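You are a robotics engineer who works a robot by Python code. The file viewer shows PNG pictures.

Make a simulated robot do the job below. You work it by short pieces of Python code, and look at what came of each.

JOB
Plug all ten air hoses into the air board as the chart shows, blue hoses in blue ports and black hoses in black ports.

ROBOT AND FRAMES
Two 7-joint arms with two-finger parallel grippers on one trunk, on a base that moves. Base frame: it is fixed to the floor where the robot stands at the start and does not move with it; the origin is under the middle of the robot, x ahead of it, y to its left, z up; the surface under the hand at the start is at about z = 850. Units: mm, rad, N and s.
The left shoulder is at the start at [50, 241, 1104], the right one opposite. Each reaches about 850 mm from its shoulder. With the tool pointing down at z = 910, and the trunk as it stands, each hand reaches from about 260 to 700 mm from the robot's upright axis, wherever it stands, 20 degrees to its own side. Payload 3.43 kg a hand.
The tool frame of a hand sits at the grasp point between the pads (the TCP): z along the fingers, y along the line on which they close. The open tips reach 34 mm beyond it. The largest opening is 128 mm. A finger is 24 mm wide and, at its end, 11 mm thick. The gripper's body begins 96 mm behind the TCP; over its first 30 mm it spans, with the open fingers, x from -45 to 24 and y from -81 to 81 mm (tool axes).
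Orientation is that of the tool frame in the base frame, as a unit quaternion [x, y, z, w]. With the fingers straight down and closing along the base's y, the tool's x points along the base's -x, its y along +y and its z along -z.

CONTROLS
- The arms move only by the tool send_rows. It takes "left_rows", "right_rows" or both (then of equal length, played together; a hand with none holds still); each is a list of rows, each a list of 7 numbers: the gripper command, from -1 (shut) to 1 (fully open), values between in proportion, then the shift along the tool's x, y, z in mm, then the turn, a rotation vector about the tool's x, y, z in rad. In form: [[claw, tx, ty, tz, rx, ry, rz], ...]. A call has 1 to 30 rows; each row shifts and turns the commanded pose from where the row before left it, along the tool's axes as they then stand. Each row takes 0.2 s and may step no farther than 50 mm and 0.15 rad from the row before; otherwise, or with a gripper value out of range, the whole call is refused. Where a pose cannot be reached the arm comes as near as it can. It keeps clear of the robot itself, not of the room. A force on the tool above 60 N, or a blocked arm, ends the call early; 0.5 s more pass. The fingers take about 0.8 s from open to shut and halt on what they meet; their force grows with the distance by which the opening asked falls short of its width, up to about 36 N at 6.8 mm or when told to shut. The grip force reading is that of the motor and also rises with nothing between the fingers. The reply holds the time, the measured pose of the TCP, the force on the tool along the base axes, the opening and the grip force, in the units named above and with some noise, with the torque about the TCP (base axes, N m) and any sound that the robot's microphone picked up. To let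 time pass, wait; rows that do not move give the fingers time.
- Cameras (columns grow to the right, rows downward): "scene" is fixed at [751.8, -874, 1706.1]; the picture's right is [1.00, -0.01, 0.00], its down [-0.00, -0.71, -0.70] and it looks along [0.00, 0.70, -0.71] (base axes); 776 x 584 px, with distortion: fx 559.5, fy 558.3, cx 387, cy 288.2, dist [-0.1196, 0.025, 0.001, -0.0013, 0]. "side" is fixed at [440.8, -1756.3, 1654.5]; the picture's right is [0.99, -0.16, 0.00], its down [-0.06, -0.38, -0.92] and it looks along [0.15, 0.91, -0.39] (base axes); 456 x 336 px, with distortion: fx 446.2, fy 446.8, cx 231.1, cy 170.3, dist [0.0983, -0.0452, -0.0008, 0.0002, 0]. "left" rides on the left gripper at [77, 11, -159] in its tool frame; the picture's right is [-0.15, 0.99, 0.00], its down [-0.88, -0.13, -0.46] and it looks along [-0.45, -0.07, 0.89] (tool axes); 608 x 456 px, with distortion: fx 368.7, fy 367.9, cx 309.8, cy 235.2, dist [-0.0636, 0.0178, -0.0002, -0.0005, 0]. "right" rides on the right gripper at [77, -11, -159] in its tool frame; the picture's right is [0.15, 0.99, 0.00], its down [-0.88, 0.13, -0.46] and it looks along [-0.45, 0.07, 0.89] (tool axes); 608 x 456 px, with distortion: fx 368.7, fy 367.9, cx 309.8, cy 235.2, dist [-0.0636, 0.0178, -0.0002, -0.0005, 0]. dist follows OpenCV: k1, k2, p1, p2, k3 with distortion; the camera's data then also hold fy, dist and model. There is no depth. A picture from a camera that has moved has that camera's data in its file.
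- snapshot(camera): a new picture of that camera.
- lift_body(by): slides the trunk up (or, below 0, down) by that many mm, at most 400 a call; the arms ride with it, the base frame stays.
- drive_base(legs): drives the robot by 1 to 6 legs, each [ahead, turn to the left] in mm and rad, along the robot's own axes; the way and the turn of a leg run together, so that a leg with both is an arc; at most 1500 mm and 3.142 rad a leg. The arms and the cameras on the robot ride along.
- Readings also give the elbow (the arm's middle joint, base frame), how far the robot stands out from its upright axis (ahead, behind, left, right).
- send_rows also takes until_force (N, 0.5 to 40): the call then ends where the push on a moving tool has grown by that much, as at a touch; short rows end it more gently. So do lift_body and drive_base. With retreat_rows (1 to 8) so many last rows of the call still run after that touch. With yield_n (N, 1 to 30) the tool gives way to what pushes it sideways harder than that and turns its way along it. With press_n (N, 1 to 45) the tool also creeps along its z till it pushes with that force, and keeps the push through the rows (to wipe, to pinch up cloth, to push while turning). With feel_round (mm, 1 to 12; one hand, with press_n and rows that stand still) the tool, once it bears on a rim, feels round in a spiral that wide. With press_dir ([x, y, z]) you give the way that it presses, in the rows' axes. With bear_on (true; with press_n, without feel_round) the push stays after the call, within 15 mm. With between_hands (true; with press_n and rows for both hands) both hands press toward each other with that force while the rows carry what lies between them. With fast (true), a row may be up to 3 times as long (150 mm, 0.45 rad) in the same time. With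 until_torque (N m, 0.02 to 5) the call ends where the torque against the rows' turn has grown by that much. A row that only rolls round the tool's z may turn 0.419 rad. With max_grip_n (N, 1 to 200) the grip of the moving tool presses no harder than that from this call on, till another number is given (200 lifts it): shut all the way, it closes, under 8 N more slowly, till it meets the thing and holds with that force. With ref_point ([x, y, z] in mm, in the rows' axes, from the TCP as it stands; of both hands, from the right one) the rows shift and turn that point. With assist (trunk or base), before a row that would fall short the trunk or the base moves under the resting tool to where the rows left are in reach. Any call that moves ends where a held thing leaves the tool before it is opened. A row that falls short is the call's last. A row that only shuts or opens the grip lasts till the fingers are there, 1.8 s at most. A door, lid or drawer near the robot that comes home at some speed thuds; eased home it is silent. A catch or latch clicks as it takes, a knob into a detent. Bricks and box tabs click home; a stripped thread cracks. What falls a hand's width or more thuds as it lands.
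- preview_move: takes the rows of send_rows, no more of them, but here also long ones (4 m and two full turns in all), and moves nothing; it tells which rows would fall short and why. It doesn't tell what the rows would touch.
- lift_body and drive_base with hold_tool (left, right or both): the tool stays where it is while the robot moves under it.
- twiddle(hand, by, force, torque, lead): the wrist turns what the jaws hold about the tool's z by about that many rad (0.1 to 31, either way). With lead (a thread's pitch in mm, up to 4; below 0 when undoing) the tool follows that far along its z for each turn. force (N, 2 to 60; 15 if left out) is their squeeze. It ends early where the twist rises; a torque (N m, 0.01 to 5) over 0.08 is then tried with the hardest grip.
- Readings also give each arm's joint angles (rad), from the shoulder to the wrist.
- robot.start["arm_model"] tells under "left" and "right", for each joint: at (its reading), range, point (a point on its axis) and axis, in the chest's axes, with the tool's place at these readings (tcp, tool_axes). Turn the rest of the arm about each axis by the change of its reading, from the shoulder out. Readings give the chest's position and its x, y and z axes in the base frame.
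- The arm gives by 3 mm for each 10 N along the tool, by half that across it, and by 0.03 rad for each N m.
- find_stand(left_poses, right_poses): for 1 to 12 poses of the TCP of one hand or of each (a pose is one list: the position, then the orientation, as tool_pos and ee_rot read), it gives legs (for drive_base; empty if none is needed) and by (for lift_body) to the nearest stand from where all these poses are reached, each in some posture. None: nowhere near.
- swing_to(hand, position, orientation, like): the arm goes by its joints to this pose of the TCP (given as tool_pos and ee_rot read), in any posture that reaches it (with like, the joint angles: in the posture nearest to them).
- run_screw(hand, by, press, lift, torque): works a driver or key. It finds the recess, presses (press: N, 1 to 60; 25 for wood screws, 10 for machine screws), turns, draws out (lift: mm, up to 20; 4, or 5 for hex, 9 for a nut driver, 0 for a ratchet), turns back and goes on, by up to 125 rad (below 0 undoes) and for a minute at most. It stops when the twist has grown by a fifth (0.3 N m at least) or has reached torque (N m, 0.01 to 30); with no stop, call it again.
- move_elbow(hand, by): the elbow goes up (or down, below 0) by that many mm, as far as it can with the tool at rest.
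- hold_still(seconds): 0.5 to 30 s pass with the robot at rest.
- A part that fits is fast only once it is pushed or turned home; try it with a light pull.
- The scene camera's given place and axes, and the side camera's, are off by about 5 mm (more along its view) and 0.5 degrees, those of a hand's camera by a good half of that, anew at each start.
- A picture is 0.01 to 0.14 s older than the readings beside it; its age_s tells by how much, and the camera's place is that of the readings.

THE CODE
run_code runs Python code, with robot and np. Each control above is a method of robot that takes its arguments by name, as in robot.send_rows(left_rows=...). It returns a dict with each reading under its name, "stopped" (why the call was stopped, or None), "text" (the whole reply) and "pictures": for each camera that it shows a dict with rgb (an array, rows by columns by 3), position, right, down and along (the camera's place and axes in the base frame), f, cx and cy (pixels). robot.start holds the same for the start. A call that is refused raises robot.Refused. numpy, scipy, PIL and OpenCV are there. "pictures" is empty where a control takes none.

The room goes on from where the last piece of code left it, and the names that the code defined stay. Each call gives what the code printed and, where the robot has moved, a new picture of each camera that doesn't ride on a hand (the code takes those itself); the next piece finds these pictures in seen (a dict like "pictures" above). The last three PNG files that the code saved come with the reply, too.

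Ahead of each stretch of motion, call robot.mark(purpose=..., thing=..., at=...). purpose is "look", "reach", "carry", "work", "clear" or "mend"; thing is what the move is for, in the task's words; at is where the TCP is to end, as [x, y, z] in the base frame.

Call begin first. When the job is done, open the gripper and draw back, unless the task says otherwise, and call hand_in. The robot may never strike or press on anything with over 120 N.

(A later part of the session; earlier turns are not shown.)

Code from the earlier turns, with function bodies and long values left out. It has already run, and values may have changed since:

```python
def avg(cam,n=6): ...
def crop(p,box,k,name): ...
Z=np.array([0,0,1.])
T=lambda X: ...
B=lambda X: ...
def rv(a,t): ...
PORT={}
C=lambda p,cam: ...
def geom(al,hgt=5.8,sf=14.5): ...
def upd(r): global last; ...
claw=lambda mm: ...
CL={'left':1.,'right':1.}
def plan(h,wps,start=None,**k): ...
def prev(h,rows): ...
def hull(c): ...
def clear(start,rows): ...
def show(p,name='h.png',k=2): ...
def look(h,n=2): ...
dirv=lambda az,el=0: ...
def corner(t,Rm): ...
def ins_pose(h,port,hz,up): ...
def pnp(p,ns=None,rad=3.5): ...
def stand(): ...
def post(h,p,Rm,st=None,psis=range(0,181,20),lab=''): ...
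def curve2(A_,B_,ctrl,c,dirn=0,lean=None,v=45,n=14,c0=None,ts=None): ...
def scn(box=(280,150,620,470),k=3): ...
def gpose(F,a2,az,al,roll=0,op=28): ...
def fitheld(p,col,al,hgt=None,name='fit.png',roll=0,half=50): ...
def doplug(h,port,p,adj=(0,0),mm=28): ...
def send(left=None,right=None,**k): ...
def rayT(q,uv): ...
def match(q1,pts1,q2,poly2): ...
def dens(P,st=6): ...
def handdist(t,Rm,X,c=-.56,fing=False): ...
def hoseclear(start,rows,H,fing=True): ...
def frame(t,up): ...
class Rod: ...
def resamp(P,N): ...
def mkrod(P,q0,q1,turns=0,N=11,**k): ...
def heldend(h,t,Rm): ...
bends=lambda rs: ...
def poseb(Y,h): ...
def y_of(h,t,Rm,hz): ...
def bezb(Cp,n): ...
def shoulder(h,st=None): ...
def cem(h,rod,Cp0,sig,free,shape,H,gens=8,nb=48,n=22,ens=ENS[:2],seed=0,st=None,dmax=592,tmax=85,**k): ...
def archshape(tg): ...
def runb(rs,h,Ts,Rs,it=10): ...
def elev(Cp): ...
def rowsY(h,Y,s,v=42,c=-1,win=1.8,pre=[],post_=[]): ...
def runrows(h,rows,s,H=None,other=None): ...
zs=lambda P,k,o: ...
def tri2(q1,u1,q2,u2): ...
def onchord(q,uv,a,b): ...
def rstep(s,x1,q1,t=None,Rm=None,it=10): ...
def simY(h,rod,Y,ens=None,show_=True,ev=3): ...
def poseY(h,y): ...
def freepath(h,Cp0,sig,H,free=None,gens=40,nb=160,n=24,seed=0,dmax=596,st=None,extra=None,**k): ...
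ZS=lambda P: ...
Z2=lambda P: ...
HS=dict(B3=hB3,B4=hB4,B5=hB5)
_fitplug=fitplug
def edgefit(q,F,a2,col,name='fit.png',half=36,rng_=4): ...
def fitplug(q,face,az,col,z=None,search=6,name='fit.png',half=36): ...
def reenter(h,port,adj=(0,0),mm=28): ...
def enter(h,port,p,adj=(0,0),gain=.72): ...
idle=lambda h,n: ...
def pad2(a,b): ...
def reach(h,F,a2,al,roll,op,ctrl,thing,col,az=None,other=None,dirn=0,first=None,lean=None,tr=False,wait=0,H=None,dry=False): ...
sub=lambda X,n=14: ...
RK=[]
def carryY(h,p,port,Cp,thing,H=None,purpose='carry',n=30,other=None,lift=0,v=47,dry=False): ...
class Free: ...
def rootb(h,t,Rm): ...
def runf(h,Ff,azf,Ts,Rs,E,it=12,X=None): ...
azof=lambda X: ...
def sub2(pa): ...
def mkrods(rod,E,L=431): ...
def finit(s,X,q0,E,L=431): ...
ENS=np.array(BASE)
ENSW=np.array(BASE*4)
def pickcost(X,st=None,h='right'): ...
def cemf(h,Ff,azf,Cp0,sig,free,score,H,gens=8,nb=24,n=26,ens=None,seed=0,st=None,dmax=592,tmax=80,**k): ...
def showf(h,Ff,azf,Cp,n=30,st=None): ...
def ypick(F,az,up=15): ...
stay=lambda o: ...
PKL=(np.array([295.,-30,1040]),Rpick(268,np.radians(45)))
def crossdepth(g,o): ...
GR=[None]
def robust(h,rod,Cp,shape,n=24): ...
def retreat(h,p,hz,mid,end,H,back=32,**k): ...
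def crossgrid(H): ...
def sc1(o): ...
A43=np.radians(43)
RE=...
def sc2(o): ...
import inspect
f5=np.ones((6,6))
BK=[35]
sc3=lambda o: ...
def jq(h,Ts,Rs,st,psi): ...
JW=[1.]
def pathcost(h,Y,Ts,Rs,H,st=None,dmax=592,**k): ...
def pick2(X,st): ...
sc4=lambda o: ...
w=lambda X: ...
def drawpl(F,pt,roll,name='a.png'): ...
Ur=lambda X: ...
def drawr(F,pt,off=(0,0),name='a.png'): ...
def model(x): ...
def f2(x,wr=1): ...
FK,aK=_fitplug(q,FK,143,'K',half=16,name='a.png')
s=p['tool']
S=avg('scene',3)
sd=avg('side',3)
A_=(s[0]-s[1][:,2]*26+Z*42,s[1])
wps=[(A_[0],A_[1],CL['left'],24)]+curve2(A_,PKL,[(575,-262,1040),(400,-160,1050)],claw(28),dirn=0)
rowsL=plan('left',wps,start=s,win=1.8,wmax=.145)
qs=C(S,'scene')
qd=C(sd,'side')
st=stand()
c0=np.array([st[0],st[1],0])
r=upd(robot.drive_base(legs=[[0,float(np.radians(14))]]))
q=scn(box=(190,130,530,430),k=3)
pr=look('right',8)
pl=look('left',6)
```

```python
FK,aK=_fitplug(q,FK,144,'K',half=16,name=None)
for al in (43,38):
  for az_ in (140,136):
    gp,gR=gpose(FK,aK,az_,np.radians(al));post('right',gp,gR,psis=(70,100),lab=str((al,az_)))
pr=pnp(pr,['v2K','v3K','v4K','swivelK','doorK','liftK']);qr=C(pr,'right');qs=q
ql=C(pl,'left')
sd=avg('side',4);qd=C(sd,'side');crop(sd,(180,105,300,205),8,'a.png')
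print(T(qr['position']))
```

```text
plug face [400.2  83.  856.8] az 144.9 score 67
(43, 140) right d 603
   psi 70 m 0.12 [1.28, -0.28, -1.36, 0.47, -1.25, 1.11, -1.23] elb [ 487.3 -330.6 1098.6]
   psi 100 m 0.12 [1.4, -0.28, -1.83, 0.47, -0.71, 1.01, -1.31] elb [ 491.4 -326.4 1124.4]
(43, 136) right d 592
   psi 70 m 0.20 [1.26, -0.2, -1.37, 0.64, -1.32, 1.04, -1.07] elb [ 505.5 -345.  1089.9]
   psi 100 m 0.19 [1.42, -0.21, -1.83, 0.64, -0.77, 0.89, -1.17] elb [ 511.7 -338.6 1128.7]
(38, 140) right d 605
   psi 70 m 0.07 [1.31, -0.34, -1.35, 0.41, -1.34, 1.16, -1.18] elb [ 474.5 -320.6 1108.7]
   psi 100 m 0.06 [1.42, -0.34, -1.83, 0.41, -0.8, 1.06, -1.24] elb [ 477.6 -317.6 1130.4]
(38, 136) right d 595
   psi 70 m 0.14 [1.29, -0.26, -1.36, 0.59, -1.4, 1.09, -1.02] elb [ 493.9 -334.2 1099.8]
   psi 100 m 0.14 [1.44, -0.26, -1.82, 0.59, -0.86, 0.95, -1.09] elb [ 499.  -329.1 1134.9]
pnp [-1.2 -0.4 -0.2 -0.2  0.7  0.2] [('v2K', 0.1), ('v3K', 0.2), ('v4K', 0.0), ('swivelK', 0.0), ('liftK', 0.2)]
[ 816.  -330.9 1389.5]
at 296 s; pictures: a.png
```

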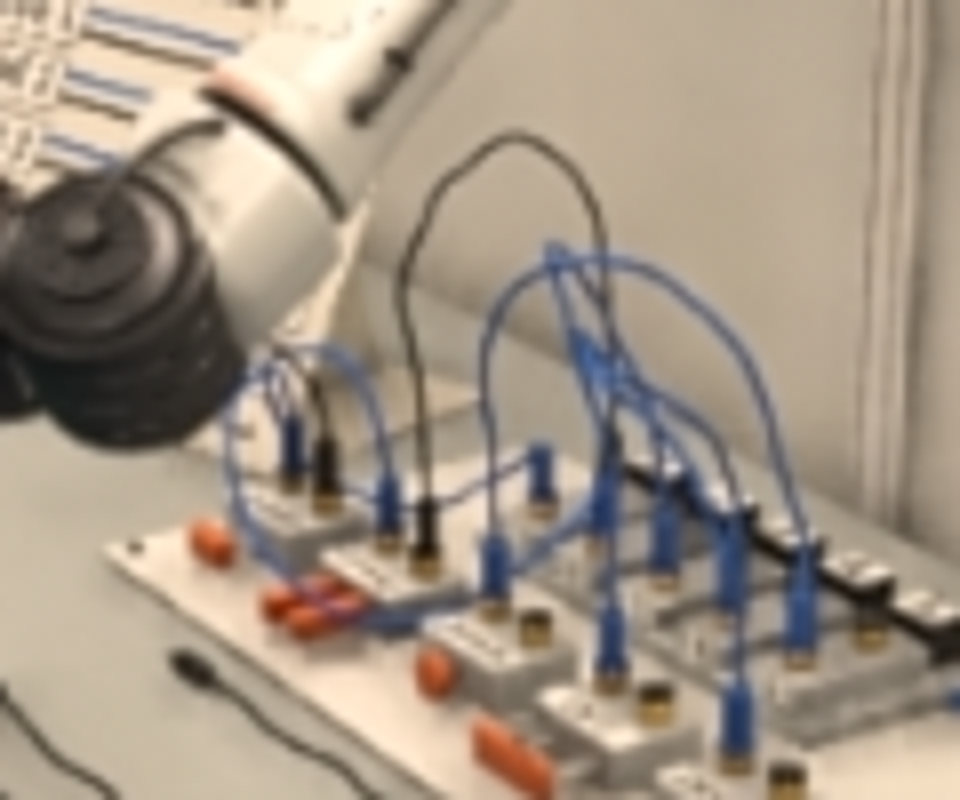

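```python
S3=lambda P:zs(P,3,(190,130));D8=lambda P:zs(P,8,(180,105));top=lambda n:PORT[n]+Z*28
def trace3(a,b,pr_,q2,poly):
    X=match(qr,Z2(pr_),q2,poly);X=np.r_[[top(a)],X,[top(b)]];print('len',resamp(X,11)[1]);return dens(X)
HB1=trace3('swivelB','v5B',[(780,320),(820,375),(880,405),(940,410),(985,385),(1020,320),(1045,250),(1058,190),(1040,135)],qs,S3([(572,455),(560,400),(557,350),(575,326),(640,322),(700,340),(760,400),(790,470),(803,550)]))
HB5a=match(qr,Z2([(758,180),(758,240),(790,305),(850,355)]),qs,S3([(715,435),(712,380),(695,320),(665,275),(640,260),(620,272)]))
HB5b=match(qr,Z2([(920,390),(970,385),(988,345),(975,295)]),qs,S3([(640,260),(612,285),(608,350),(620,430),(645,510),(640,565)]))
HB4a=match(qr,Z2([(925,140),(955,200),(945,270),(960,330)]),qs,S3([(755,490),(760,455),(735,432),(690,420),(650,388),(625,380)]))
HB4b=match(qr,Z2([(1005,380),(1070,400),(1130,385),(1165,330),(1150,270)]),qs,S3([(625,380),(612,410),(615,460),(655,515),(695,580),(715,640),(715,690)]))
print('K1');HK1=match(qr,Z2([(385,412),(345,445),(322,465),(310,500),(305,545)]),qs,S3([(105,240),(150,243),(190,240),(225,230),(290,222),(330,195),(400,190),(470,230)]))
print('B3');match(qr,Z2([(560,345),(500,362),(440,368),(395,355)]),qd,D8([(387,480),(375,410),(345,358),(310,348),(280,365),(275,400),(300,460),(360,497),(450,500),(530,455)]))
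print('K1');match(qr,Z2([(497,342),(470,360),(440,380)]),qd,D8([(325,440),(318,390),(295,355),(270,348)]))
```

```text
[389.8 159.8] -> [ 643.3 -388.6  971. ] e 0.4
[409.8 187.2] -> [ 637.9 -396.9 1040.3] e 0.0
[439.8 202.2] -> [ 626.8 -421.4 1062.2] e 0.1
[469.8 204.8] -> [ 635.9 -440.6 1091.4] e 0.3
[492.2 192.2] -> [ 650.5 -456.3 1101.1] e 1.0
[509.8 159.8] -> [ 676.4 -471.2 1096.8] e 0.2
[522.2 124.8] -> [ 698.4 -488.1 1079. ] e 1.5
[528.8  94.8] -> [ 716.5 -502.3 1057.4] e 0.1
[519.8  67.2] -> [ 731.4 -513.4 1014.7] e 0.3
len 438.7263672476193
[378.8  89.8] -> [ 736.2 -378.1 1019.3] e 0.9
[378.8 119.8] -> [ 717.3 -371.  1052.6] e 0.4
[394.8 152.2] -> [ 691.4 -379.7 1072.3] e 0.1
[424.8 177.2] -> [ 671.  -400.8 1091.1] e 3.6
[459.8 194.8] -> [ 655.6 -426.7 1105. ] e 2.0
[484.8 192.2] -> [ 642.1 -456.7 1084. ] e 0.0
[493.8 172.2] -> [ 638.9 -482.7 1040.8] e 0.9
[487.2 147.2] -> [ 648.5 -493.   996.9] e 0.3
[462.2  69.8] -> [ 732.7 -469.1  984.7] e 0.5
[477.2  99.8] -> [ 707.6 -474.1 1013.7] e 0.7
[472.2 134.8] -> [ 679.9 -462.5 1033.5] e 0.1
[479.8 164.8] -> [ 657.7 -461.7 1057.1] e 0.2
[502.2 189.8] -> [ 630.6 -481.7 1064.8] e 2.9
[534.8 199.8] -> [ 632.3 -497.8 1095.5] e 0.0
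[564.8 192.2] -> [ 617.9 -542.4 1067.7] e 0.1
[582.2 164.8] -> [ 630.9 -572.7 1041.6] e 0.9
[574.8 134.8] -> [ 644.4 -590.6  994.4] e 0.4
K1
[192.2 205.8] -> [ 632.4 -136.   975.7] e 2.3
[172.2 222.2] -> [606.9 -92.2 960.2] e 1.0
[160.8 232.2] -> [578.9 -51.  929.4] e 0.2
[154.8 249.8] -> [526.5  -0.7 887. ] e 0.0
[152.2 272.2] -> [465.3  42.3 861.4] e 0.1
B3
[279.8 172.2] -> [ 635.3 -247.9  925.7] e 0.0
[249.8 180.8] -> [ 654.4 -220.4  983.8] e 0.3
[219.8 183.8] -> [ 649.5 -175.9  962.4] e 0.2
[197.2 177.2] -> [ 661.2 -147.9  955.6] e 5.1
K1
[248.2 170.8] -> [ 654.  -212.7  947.9] e 0.2
[234.8 179.8] -> [ 652.9 -198.   967.5] e 0.1
[219.8 189.8] -> [ 646.3 -177.6  974.4] e 0.4
at 296 s; pictures: none, as the robot has not moved
```

```python
HS['B1']=dens([top('swivelB'),[643,-388,975],[634,-400,1035],[630,-425,1075],[650,-456,1100],[698,-488,1079],[718,-503,1053],[734,-514,1010],top('v5B')])
HS['B5']=dens([top('v3B'),[736,-382,1015],[717,-373,1052],[691,-381,1075],[657,-425,1100],[642,-457,1084],[639,-483,1041],[648,-492,997],top('liftB')])
HS['B4']=dens([top('v4B'),[733,-469,985],[708,-474,1014],[680,-463,1034],[655,-463,1056],[630,-485,1072],[618,-542,1068],[631,-573,1042],[644,-590,994],top('doorB')])
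K1p=np.array([top('clampK'),[654,-212,948],[652,-198,967],[646,-178,975],[630,-136,975],[607,-92,958],[579,-51,929],[526,-1,887],[465,42,861],FK-28*dirv(aK)]);print(resamp(K1p,11)[1])
H2=dict(HS,K1=dens(K1p[:-1]))
reach('right',FK,aK,A43,0,28,[(640,-240,1190),(480,-30,1060)],'x','K',az=136.5,dirn=-1,H=H2,tr=True,dry=True)
```

```text
432.87259706100514
max u 846 min z 877.1 chart 146
d 593
   2 tip [ 709.4 -296.5 1198.7] wrist [ 738.6 -311.3 1466.7]
   4 tip [ 681.  -268.7 1188.3] wrist [ 722.2 -296.1 1453.8]
   6 tip [ 648.9 -234.2 1171.7] wrist [ 702.3 -274.4 1433.4]
   8 tip [ 614.8 -194.9 1149.4] wrist [ 680.  -247.8 1406. ]
   10 tip [ 580.7 -153.6 1122.8] wrist [ 657.2 -218.5 1373.5]
   12 tip [ 545.6 -109.4 1091. ] wrist [ 633.3 -186.4 1334.4]
   14 tip [ 511.5  -64.9 1055.1] wrist [ 610.1 -153.7 1290.2]
   16 tip [ 479.3  -21.5 1015.7] wrist [ 588.3 -121.6 1241.5]
   18 tip [450.8  18.4 974.5] wrist [ 569.5  -92.4 1190.2]
   20 tip [425.5  55.4 929.8] wrist [ 553.6  -65.9 1134.3]
   22 tip [412.6  74.8 890.6] wrist [ 546.1  -52.  1088.1]
hose clearance {'B3': (138, 'wrist', 23), 'B4': (200, 'f1', 1), 'B5': (130, 'f1', 2), 'K5': (75, 'f1', 5), 'B2': (127, 'f1', 12), 'B1': (167, 'f1', 1), 'K1': (46, 'f1', 23)}
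24 rows: every row is in reach
at 296 s; pictures: scene, side
```

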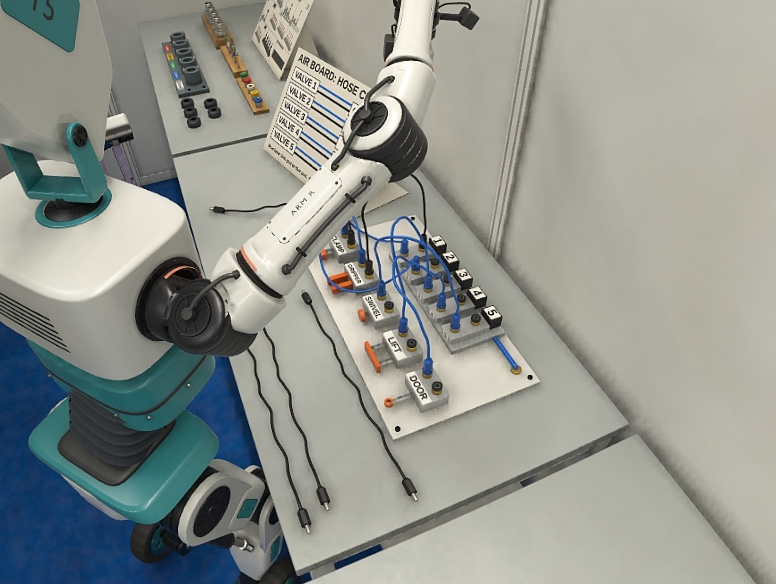

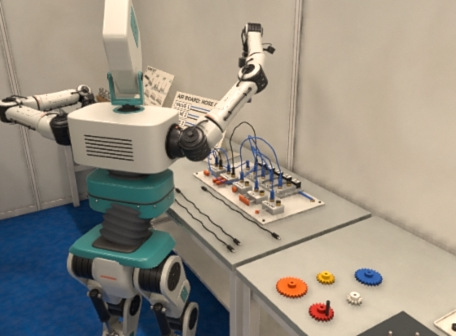

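```python
p,F,a2=reach('right',FK,aK,A43,0,28,[(640,-240,1190),(480,-30,1060)],'loose plug of the black air hose (clamp)','K',az=137,dirn=-1,H=H2)
show(p)
```

```text
max u 846 min z 877.1 chart 145
d 594
hose clearance {'B3': (138, 'wrist', 23), 'B4': (200, 'f1', 1), 'B5': (130, 'f1', 2), 'K5': (75, 'f1', 5), 'B2': (127, 'f1', 12), 'B1': (167, 'f1', 1), 'K1': (46, 'f1', 23)}
24 rows: every row is in reach
t 301.0 ['stops so far: 1']
   right [430.7  58.1 911. ] F [-0.2  0.4 -0.2] open 27.3 q [1.34, -0.16, -1.45, 0.7, -1.21, 1.04, -1.04] elb [ 518.9 -350.1 1107.1]
plug face [400.4  84.7 856.8] az 141.9 score 983
edge fit [399.8  85.3 856.8] az 142.4 score 0.73
at 301 s; pictures: scene, side, fit.png, h.png
```

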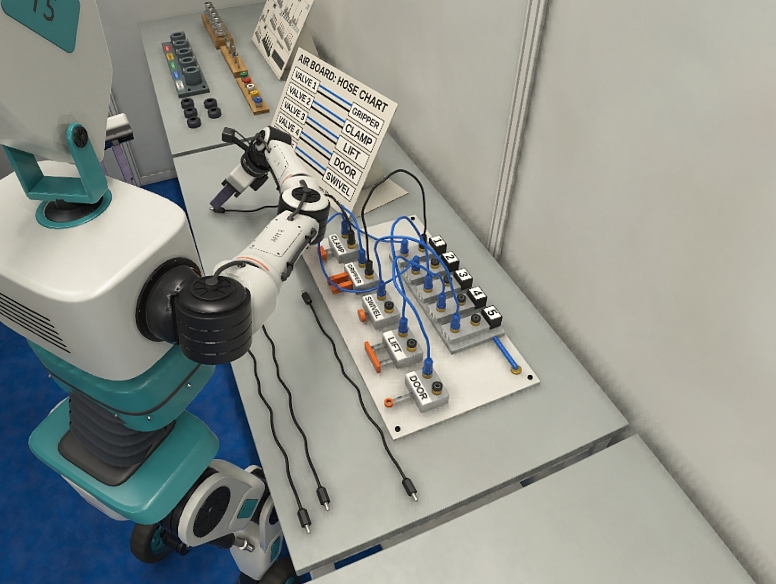

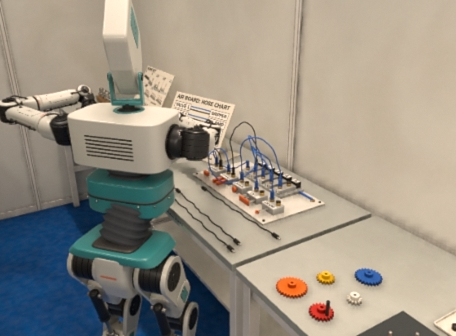

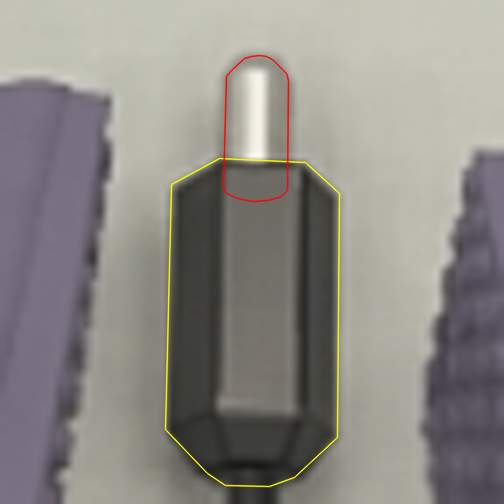

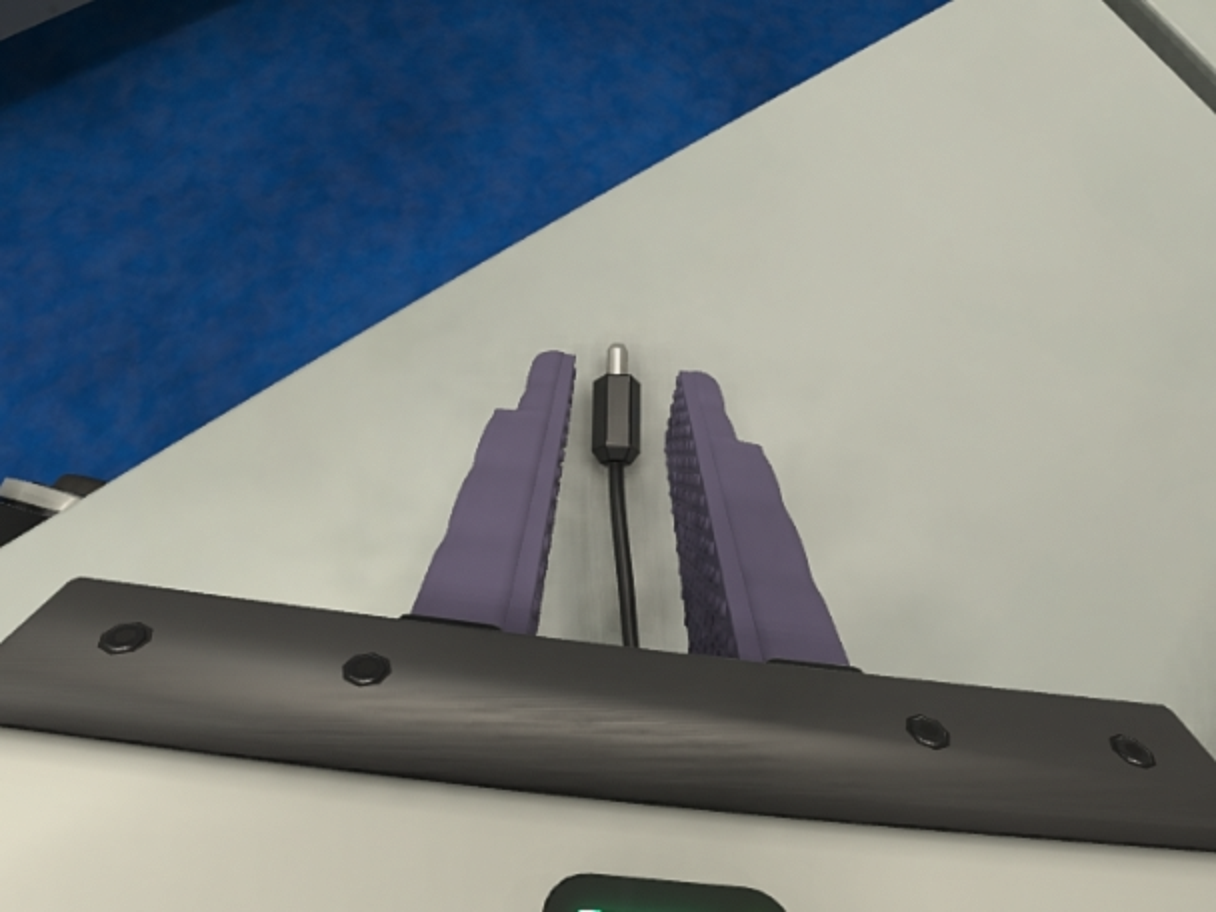

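```python
def grab(h,p,F,a2,az,al,col,op=27,roll=0,dz=1.3):
    gp,gR=gpose(F,a2,az,al,roll,op);gp=gp-dz*Z;s=p['tool'];nt=gR@geom(al)[2]
    wps=([(gp+nt*9,gR,claw(op),14)] if s[0][2]-gp[2]>14 else [])+[(gp,gR,claw(op),7)]
    rows=plan(h,wps,start=s,win=1.3);clear(s,rows)
    if 'every row is in reach' not in prev(h,rows)['text']:raise RuntimeError('not in reach')
    r=send(**{h:rows+[[-1,0,0,0,0,0,0]]})
    if r[h+'_opening']>18:print(r['text']);raise RuntimeError('not closed')
    p=look(h);t,Rm=p['tool'];c=corner(t,Rm);flat=r[h+'_opening']<13.8;hg0=7.2-(op/2+4)*np.sin(abs(np.radians(roll)))+(1.6 if flat else 0)
    hg=F[2]+(1.6 if flat else 0)-c[2];print('corner',c,'flat',flat,'hgt seen %.1f'%hg)
    fitheld(p,col,al,float(np.clip(hg0+.7*(hg-hg0),3,8.3)),roll=np.pi/6 if flat else 0);return p
az=137.5
p=grab('right',p,F,a2,az,A43,'K',28)
```

```text
max u 602 min z 848.5 chart 135
5 rows: every row is in reach
t 302.9 ['stops so far: 1']
   right [422.7  65.8 883.2] F [0.6 0.5 3.9] open 14.7 q [1.3, -0.24, -1.44, 0.57, -1.2, 1.03, -1.14] elb [ 498.3 -339.6 1096.4]
corner [411.7  76.  850.3] flat False hgt seen 6.5
held: hgt 6.7 slide -2.6 edge 7.6
at 303 s; pictures: scene, side, fit.png
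```

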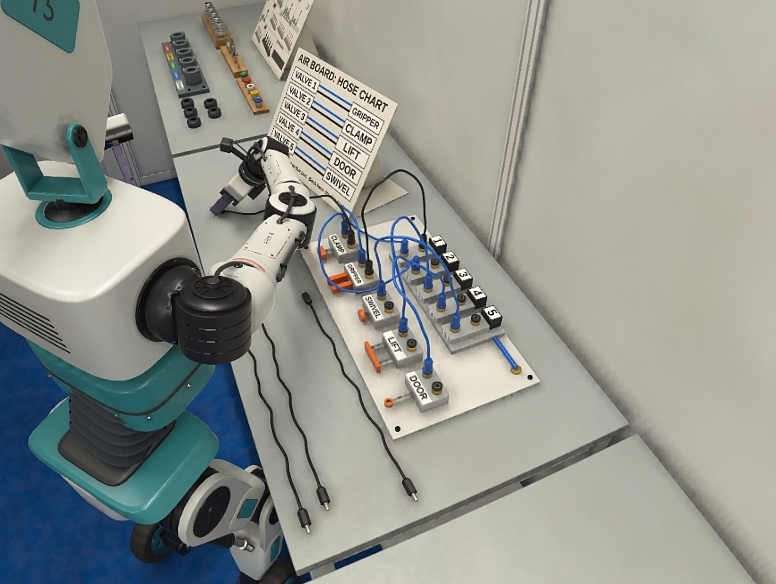

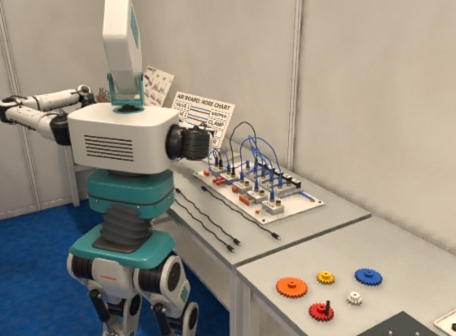

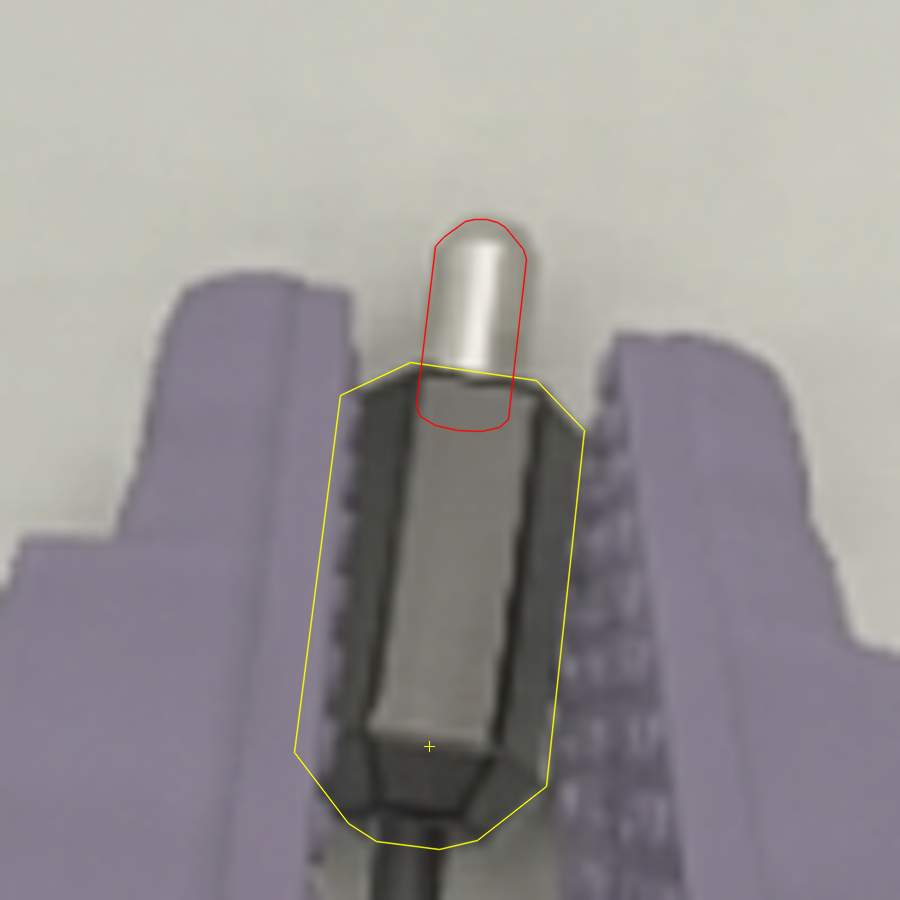

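```python
print(np.round(RE[0]).astype(int).tolist());print(np.round(RK[-1][0]).astype(int).tolist())
s=p['tool'];x1,q1=heldend('right',*s);print(x1)
rod=mkrod(np.r_[K1p[:-1],[x1]],frame(Z,dirv(210)),q1)
y0=y_of('right',s[0]+Z*15,s[1],az);print(y0)
for hz in (-50,-60,-66,-75):
    t_,R_=ins_pose('right','v2K',hz,0);print(hz,{k:(round(handdist(t_,R_,X,-.56,True)[0]),handdist(t_,R_,X,-.56,True)[1]) for k,X in HS.items()},'wall',(t_+hull(-.5)@R_.T)[:,0].max().round());post('right',t_,R_,psis=(80,110))
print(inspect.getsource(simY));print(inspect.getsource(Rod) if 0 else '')
```

```text
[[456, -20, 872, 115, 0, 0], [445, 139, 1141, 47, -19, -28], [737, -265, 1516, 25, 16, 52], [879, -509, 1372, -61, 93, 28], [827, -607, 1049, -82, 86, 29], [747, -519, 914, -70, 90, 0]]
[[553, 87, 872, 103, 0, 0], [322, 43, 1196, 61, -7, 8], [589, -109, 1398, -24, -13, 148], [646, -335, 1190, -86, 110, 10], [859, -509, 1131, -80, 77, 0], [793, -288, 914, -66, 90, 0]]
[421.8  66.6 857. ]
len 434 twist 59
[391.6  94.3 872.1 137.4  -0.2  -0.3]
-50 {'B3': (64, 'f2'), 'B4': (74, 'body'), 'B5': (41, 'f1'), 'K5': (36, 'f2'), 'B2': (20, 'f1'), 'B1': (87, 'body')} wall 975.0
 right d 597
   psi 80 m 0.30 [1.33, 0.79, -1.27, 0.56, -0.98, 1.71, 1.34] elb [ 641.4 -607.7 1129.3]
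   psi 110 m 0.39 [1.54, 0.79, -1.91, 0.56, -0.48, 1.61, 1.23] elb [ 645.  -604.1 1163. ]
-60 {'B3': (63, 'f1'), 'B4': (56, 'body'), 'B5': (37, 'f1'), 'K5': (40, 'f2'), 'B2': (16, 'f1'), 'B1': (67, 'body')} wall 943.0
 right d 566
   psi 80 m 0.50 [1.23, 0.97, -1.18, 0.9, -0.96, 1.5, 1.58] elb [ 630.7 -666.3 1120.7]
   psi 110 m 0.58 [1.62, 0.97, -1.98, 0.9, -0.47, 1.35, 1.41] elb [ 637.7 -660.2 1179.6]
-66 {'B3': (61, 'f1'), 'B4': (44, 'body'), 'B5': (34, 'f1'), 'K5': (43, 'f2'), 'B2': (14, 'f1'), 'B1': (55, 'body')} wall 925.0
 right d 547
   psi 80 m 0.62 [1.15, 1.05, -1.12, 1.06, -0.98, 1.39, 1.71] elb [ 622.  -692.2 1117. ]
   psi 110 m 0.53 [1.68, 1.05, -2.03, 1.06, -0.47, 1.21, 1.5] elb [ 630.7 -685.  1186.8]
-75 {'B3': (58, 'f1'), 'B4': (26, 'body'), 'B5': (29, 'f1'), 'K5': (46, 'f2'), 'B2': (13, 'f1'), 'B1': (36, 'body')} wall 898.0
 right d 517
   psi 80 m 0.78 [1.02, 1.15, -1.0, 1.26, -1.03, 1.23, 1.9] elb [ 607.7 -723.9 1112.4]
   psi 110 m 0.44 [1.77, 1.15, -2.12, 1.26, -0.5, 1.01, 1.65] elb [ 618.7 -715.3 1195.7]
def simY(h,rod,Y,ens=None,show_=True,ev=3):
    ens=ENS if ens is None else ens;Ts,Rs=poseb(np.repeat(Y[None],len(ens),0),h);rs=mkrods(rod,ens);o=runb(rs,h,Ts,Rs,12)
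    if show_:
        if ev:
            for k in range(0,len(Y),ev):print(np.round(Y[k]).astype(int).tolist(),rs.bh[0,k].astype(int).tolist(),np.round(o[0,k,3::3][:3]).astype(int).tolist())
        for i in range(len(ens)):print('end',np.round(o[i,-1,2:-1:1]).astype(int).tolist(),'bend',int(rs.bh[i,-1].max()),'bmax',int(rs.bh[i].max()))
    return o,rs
at 303 s; pictures: none, as the robot has not moved
```

```python
for hh in (180,240):rod_=mkrod(np.r_[K1p[:-1],[x1]],frame(Z,dirv(hh)),q1)
```

```text
len 434 twist 89
len 434 twist 29
at 303 s; pictures: none, as the robot has not moved
```

```python
rod=mkrod(np.r_[K1p[:-1],[x1]],frame(Z,dirv(240)),q1)
GR[0]=crossgrid({k:HS[k] for k in ('B1','B5','B4')})
shp=archshape([top('clampK'),(658,-215,1000),(688,-238,1070),(740,-285,1100),(783,-330,1055),(793,-345,990),top('v2K')])
y1=np.r_[PORT['v2K']+Z*12,-64,90,0];BK[0]=70;JW[0]=0
Cp0=np.array([y0,[380,130,1160,70,-15,-15],[650,-130,1480,10,5,70],[780,-400,1300,-70,98,20],[850,-500,1090,-78,82,15],y1])
RG=cem('right',rod,Cp0,[45,50,50,22,22,22],f5,shp,HS,gens=60,tmax=82,dmax=597,ens=ENS[:4],n=22)
```

```text
len 434 twist 29
gens 40 cost 40 {'rows': 22.0, 'shape': 18.4} [3, 5, 9, 11, 24, 32, 32, 24, 13, 10, 12, 5] 82s
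[[392, 94, 872, 137, 0, 0], [328, 254, 1110, 80, -49, 17], [602, -90, 1363, 28, 14, 70], [788, -531, 1120, -85, 127, 23], [935, -556, 1114, -112, 106, -7], [793, -346, 914, -64, 90, 0]]
end [[653, -214, 930], [655, -212, 969], [660, -211, 1008], [669, -216, 1046], [682, -227, 1081], [702, -249, 1107], [727, -278, 1112], [752, -304, 1096], [770, -323, 1066], [781, -337, 1032], [789, -345, 994], [793, -346, 955]]
at 303 s; pictures: none, as the robot has not moved
```

```python
o=robust('right',rod,RG[0],shp)
carryY('right',p,'v2K',RG[0],'x',HS,lift=15,dry=True)
oo,rs=simY('right',rod,bezb(np.array(RG[0])[None],24)[0],ENS[:2],ev=2)
Y=bezb(np.array(RG[0])[None],24)[0];Ts,Rs=poseb(Y,'right');x_=np.array([heldend('right',a,b)[0] for a,b in zip(Ts,Rs)]);print(np.round(np.linalg.norm(x_-top('clampK'),axis=1)))
```

```text
shape [18, 24, 84, 16, 29, 18, 24, 68, 16, 29, 18, 25, 77, 17, 30, 18, 25, 131, 16, 28] cross [0, 0, 85, 0, 0, 0, 0, 57, 0, 0, 0, 0, 0, 0, 0, 0, 0, 77, 0, 0] bmax 83 mid [[655, -212, 969], [661, -210, 1007], [672, -213, 1045], [688, -223, 1079], [710, -244, 1104], [736, -273, 1108], [759, -300, 1091], [775, -320, 1062], [785, -335, 1029], [791, -344, 993]]
[[392, 94, 872, 137, 0, 0], [397, 123, 1015, 101, -15, 14], [465, 44, 1121, 62, -3, 27], [564, -96, 1175, 20, 24, 33], [669, -249, 1179, -21, 56, 30], [761, -377, 1146, -56, 82, 21], [824, -446, 1090, -78, 97, 10], [841, -438, 1016, -82, 98, 1], [793, -346, 914, -64, 90, 0]]
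rows 35
max u 935 min z 857.6 chart 140
hose clearance {'B3': (62, 'f1', 35), 'B4': (52, 'body', 35), 'B5': (49, 'f1', 35), 'K5': (43, 'f2', 35), 'B2': (27, 'f1', 35), 'B1': (58, 'body', 33)}
30 rows: every row is in reach
[392, 94, 872, 137, 0, 0] [14, 55, 27, 11, 6, 13, 8, 12, 12, 2, 11, 9] [[624, -134, 977], [568, -41, 935], [485, 24, 888]]
[386, 128, 970, 113, -13, 9] [19, 49, 22, 8, 4, 8, 4, 7, 8, 2, 10, 17] [[611, -137, 980], [537, -48, 960], [454, 33, 951]]
[415, 106, 1055, 89, -13, 19] [19, 48, 22, 9, 4, 8, 9, 15, 12, 6, 11, 45] [[611, -138, 983], [535, -51, 964], [450, 20, 999]]
[465, 44, 1121, 62, -3, 27] [19, 48, 23, 10, 5, 14, 22, 24, 17, 8, 13, 71] [[610, -138, 983], [528, -56, 969], [457, -15, 1046]]
[529, -45, 1163, 35, 14, 32] [19, 46, 23, 9, 10, 22, 28, 27, 19, 11, 17, 85] [[609, -140, 985], [520, -68, 993], [479, -70, 1096]]
[599, -147, 1181, 6, 34, 33] [18, 38, 22, 8, 16, 27, 30, 27, 19, 12, 17, 85] [[607, -145, 997], [519, -95, 1043], [518, -141, 1145]]
[669, -249, 1179, -21, 56, 30] [18, 24, 14, 8, 18, 28, 30, 25, 16, 11, 16, 78] [[614, -158, 1020], [547, -140, 1106], [579, -219, 1181]]
[733, -339, 1160, -45, 74, 25] [13, 7, 6, 8, 18, 26, 24, 19, 13, 11, 15, 73] [[638, -180, 1041], [611, -197, 1148], [654, -292, 1194]]
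[786, -408, 1129, -65, 89, 17] [6, 6, 2, 8, 17, 20, 16, 14, 12, 10, 15, 72] [[664, -207, 1047], [675, -255, 1149], [722, -356, 1180]]
[824, -446, 1090, -78, 97, 10] [5, 15, 6, 7, 16, 15, 12, 11, 11, 10, 14, 73] [[683, -226, 1042], [719, -293, 1128], [770, -394, 1149]]
[842, -450, 1043, -83, 99, 3] [5, 17, 9, 8, 16, 15, 12, 10, 10, 10, 13, 67] [[687, -229, 1039], [739, -300, 1112], [796, -402, 1115]]
[833, -416, 986, -79, 96, -1] [5, 12, 9, 9, 19, 22, 21, 15, 11, 10, 13, 45] [[683, -221, 1042], [738, -287, 1115], [799, -379, 1082]]
[793, -346, 914, -64, 90, 0] [4, 7, 9, 9, 24, 32, 33, 25, 13, 10, 13, 4] [[675, -214, 1045], [736, -272, 1112], [785, -334, 1032]]
end [[663, -211, 1008], [675, -214, 1045], [689, -223, 1080], [710, -244, 1106], [736, -272, 1112], [759, -299, 1096], [775, -319, 1066], [785, -334, 1032], [791, -344, 994]] bend 33 bmax 86
end [[657, -207, 1008], [666, -208, 1046], [682, -215, 1081], [707, -234, 1105], [736, -259, 1109], [761, -285, 1092], [778, -305, 1063], [787, -322, 1029], [792, -336, 993]] bend 32 bmax 76
[369. 389. 397. 397. 389. 376. 358. 339. 319. 302. 289. 281. 282. 289. 301. 317. 332. 345. 352. 351. 342. 322. 291. 248. 193.]
at 303 s; pictures: scene, side
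```

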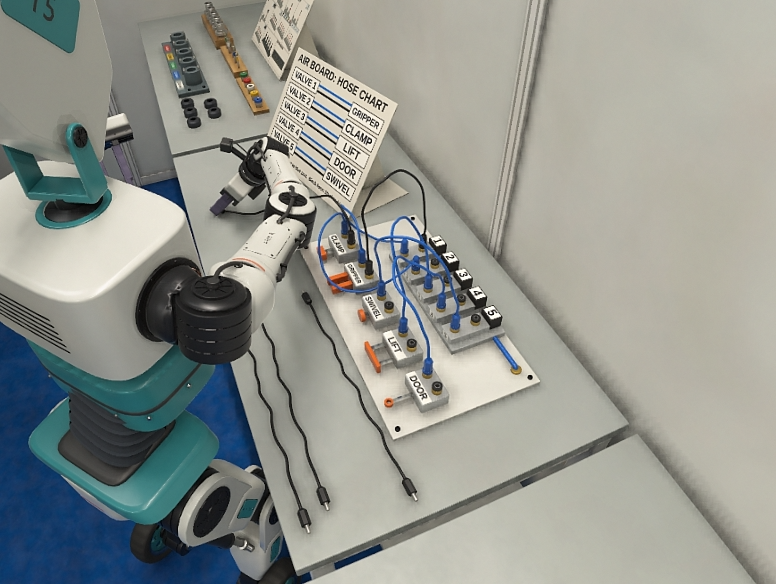

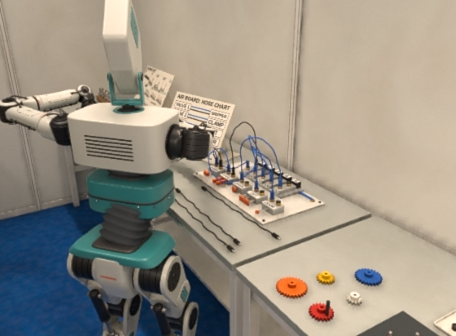

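```python
print(ENSW[[0,2,7,12,17]])
C1=np.array(RG[0]);C1[2,2]+=80;C1[3,2]+=100
RG2=cem('right',rod,C1,[40,45,50,20,20,22],f5,shp,HS,gens=60,tmax=82,dmax=597,ens=ENSW[[0,2,17,4]],n=22,seed=3)
o=robust('right',rod,RG2[0],shp)
```

```text
[[ 1.   0.3  0.   0.3 10.   8.   1.   0.3]
 [ 1.   0.3  0.   0.1 12.   9.   1.   0.5]
 [ 1.   0.3  0.   0.1 17.   9.   1.   0.5]
 [ 1.   0.3  0.   0.1 22.   9.   1.   0.5]
 [ 1.   0.3  0.   0.1 27.   9.   1.   0.5]]
gens 40 cost 40 {'rows': 22.4, 'shape': 18.0} [3, 7, 8, 12, 24, 31, 31, 23, 15, 11, 12, 4] 83s
[[392, 94, 872, 137, 0, 0], [331, 287, 1077, 74, -45, 30], [680, -139, 1460, -5, -10, 85], [758, -421, 1129, -81, 147, 35], [923, -511, 1112, -116, 112, -20], [793, -346, 914, -64, 90, 0]]
end [[653, -214, 930], [654, -212, 969], [659, -212, 1008], [668, -217, 1046], [681, -228, 1081], [703, -249, 1106], [731, -276, 1111], [757, -300, 1095], [775, -319, 1066], [786, -334, 1032], [792, -343, 994], [793, -346, 955]]
shape [18, 19, 19, 18, 22, 19, 20, 38, 17, 21, 20, 20, 28, 18, 24, 19, 21, 23, 19, 21] cross [0, 0, 0, 0, 0, 0, 0, 0, 0, 0, 0, 0, 0, 0, 0, 0, 0, 0, 0, 0] bmax 71 mid [[654, -212, 969], [659, -211, 1008], [669, -213, 1045], [684, -222, 1080], [709, -241, 1105], [738, -268, 1110], [763, -292, 1094], [780, -313, 1065], [789, -330, 1031], [793, -341, 994]]
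[[392, 94, 872, 137, 0, 0], [406, 132, 1013, 96, -15, 20], [484, 55, 1134, 51, -6, 37], [584, -77, 1201, 8, 22, 44], [682, -218, 1207, -31, 56, 39], [763, -334, 1167, -63, 86, 26], [818, -403, 1099, -82, 103, 9], [835, -411, 1018, -84, 102, -2], [793, -346, 914, -64, 90, 0]]
at 303 s; pictures: none, as the robot has not moved
```

```python
Y=bezb(np.array(RG2[0])[None],24)[0];Ts,Rs=poseb(Y,'right');x_=np.array([heldend('right',a,b)[0] for a,b in zip(Ts,Rs)]);dm=np.linalg.norm(x_-top('clampK'),axis=1).max();print(dm)
assert dm<410
p=carryY('right',p,'v2K',RG2[0],'black air hose (clamp to valve 2)',HS,lift=15)
q=scn()
```

```text
401.17177196880186
rows 35
max u 937 min z 857.3 chart 140
hose clearance {'B3': (62, 'f1', 35), 'B4': (52, 'body', 35), 'B5': (49, 'f1', 35), 'K5': (43, 'f2', 35), 'B2': (27, 'f1', 35), 'B1': (59, 'body', 33)}
30 rows: every row is in reach
t 311.6 ['stops so far: 1']
   right [ 805.9 -367.9  953.9] F [-0.2  0.2  0.2] open 14.1 q [1.17, 1.01, -1.1, 0.99, -1.0, 1.45, 1.67] elb [ 625.8 -681.8 1122.1]
pnp [-1.4 -0.4 -0.2  1.8 -0.8 -0.5] [('swivelK', 0.3), ('v2K', 0.5), ('v3K', 0.1), ('v4K', 0.2)]
port seen-model [ 0.4 -0.5  0. ] score 30 tip-port(model) [0.3 1.5 9.2] axis [   0.1   -0.  -100. ]
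at 312 s; pictures: scene, side, h.png, s.png
```

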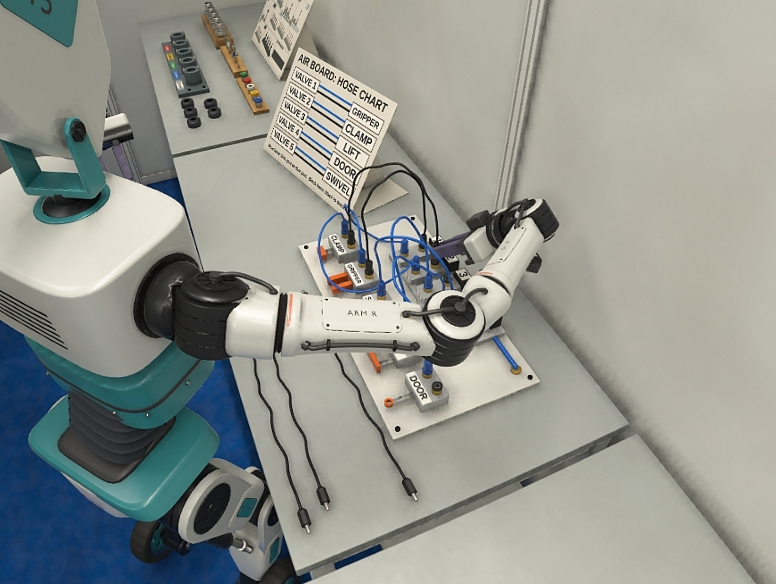

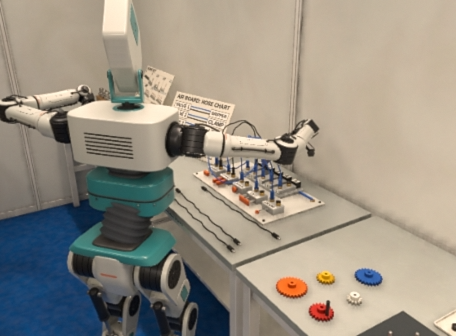

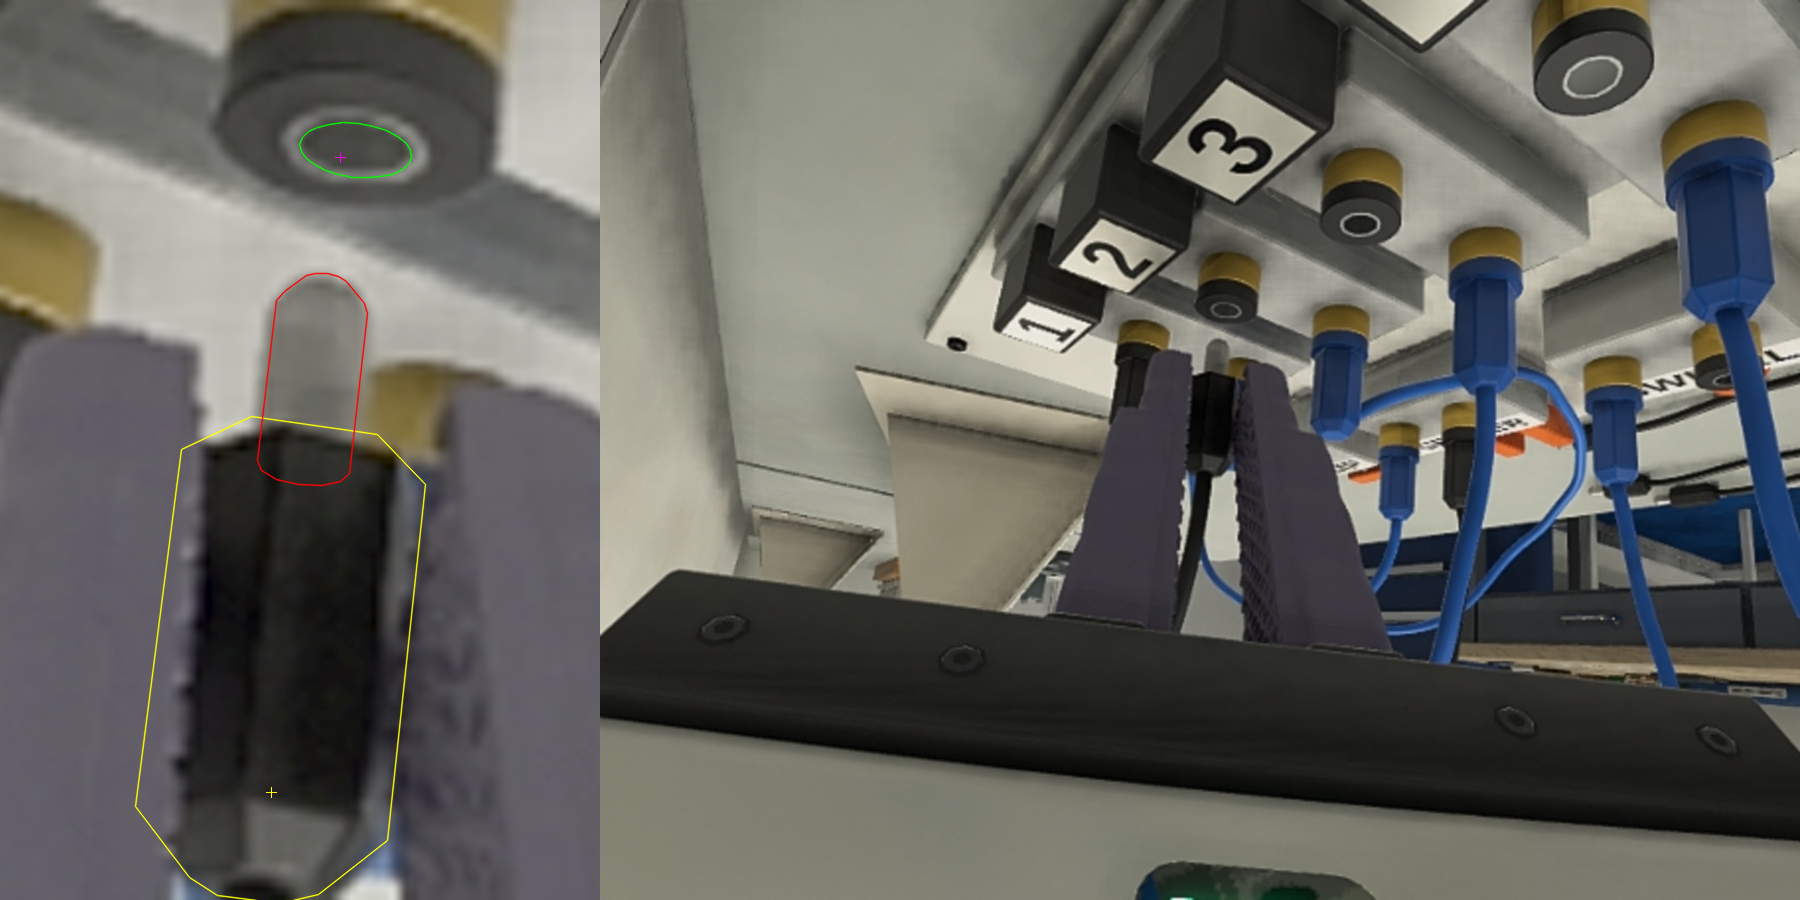

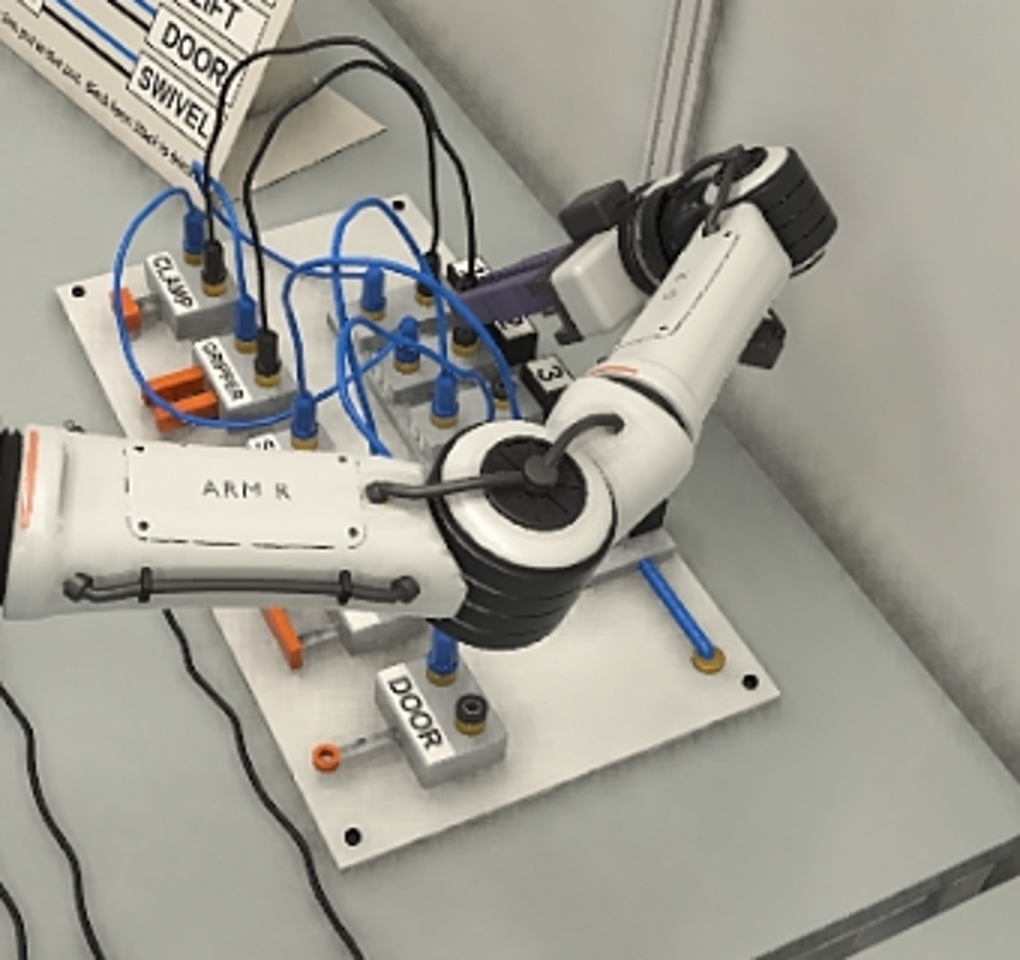

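```python
ok=doplug('right','v2K',p,adj=(.3,-.4),mm=27);print(ok)
p=look('right');show(p);q=scn()
```

```text
t 313.4 ['stops so far: 1']
   right [ 805.6 -369.6  939. ] F [-1.6 -0.4  4. ] open 14.1 q [1.14, 1.0, -1.1, 0.97, -1.0, 1.44, 1.64] elb [ 622.8 -677.7 1117.8]
tip-port [ 1.1 -0.8 -4.9]
t 315.0 ['heard: snap', 'stops so far: 1']
   right [ 805.6 -369.6  929.9] F [-2.1 -3.4 16.5] open 14.1 q [1.12, 0.99, -1.09, 0.94, -0.99, 1.43, 1.61] elb [ 623.5 -674.2 1112.9]
tip-port [  1.2  -0.2 -13.1] heard snap
pnp [-0.7 -0.3  0.1  0.1  0.1  0.1] [('v3K', 0.1), ('v4K', 0.0)]
face-port [ 0.4 -0.5 -0.7]
t 315.6 ['stops so far: 1']
   right [ 804.4 -368.7  930.4] F [-2.1  3.2 -5. ] open 14.1 q [1.13, 1.0, -1.1, 0.97, -1.0, 1.43, 1.64] elb [ 625.7 -675.6 1116. ]
pull -5.0 tip-port [  1.2   1.  -13.9]
t 316.8 ['stops so far: 1']
   right [ 803.  -371.5  931.6] F [-5.1 -1.1  2.3] open 26.2 q [1.13, 1.0, -1.1, 0.98, -1.0, 1.43, 1.64] elb [ 625.2 -682.5 1115.6]
True
at 317 s; pictures: scene, side, h.png, s.png
```

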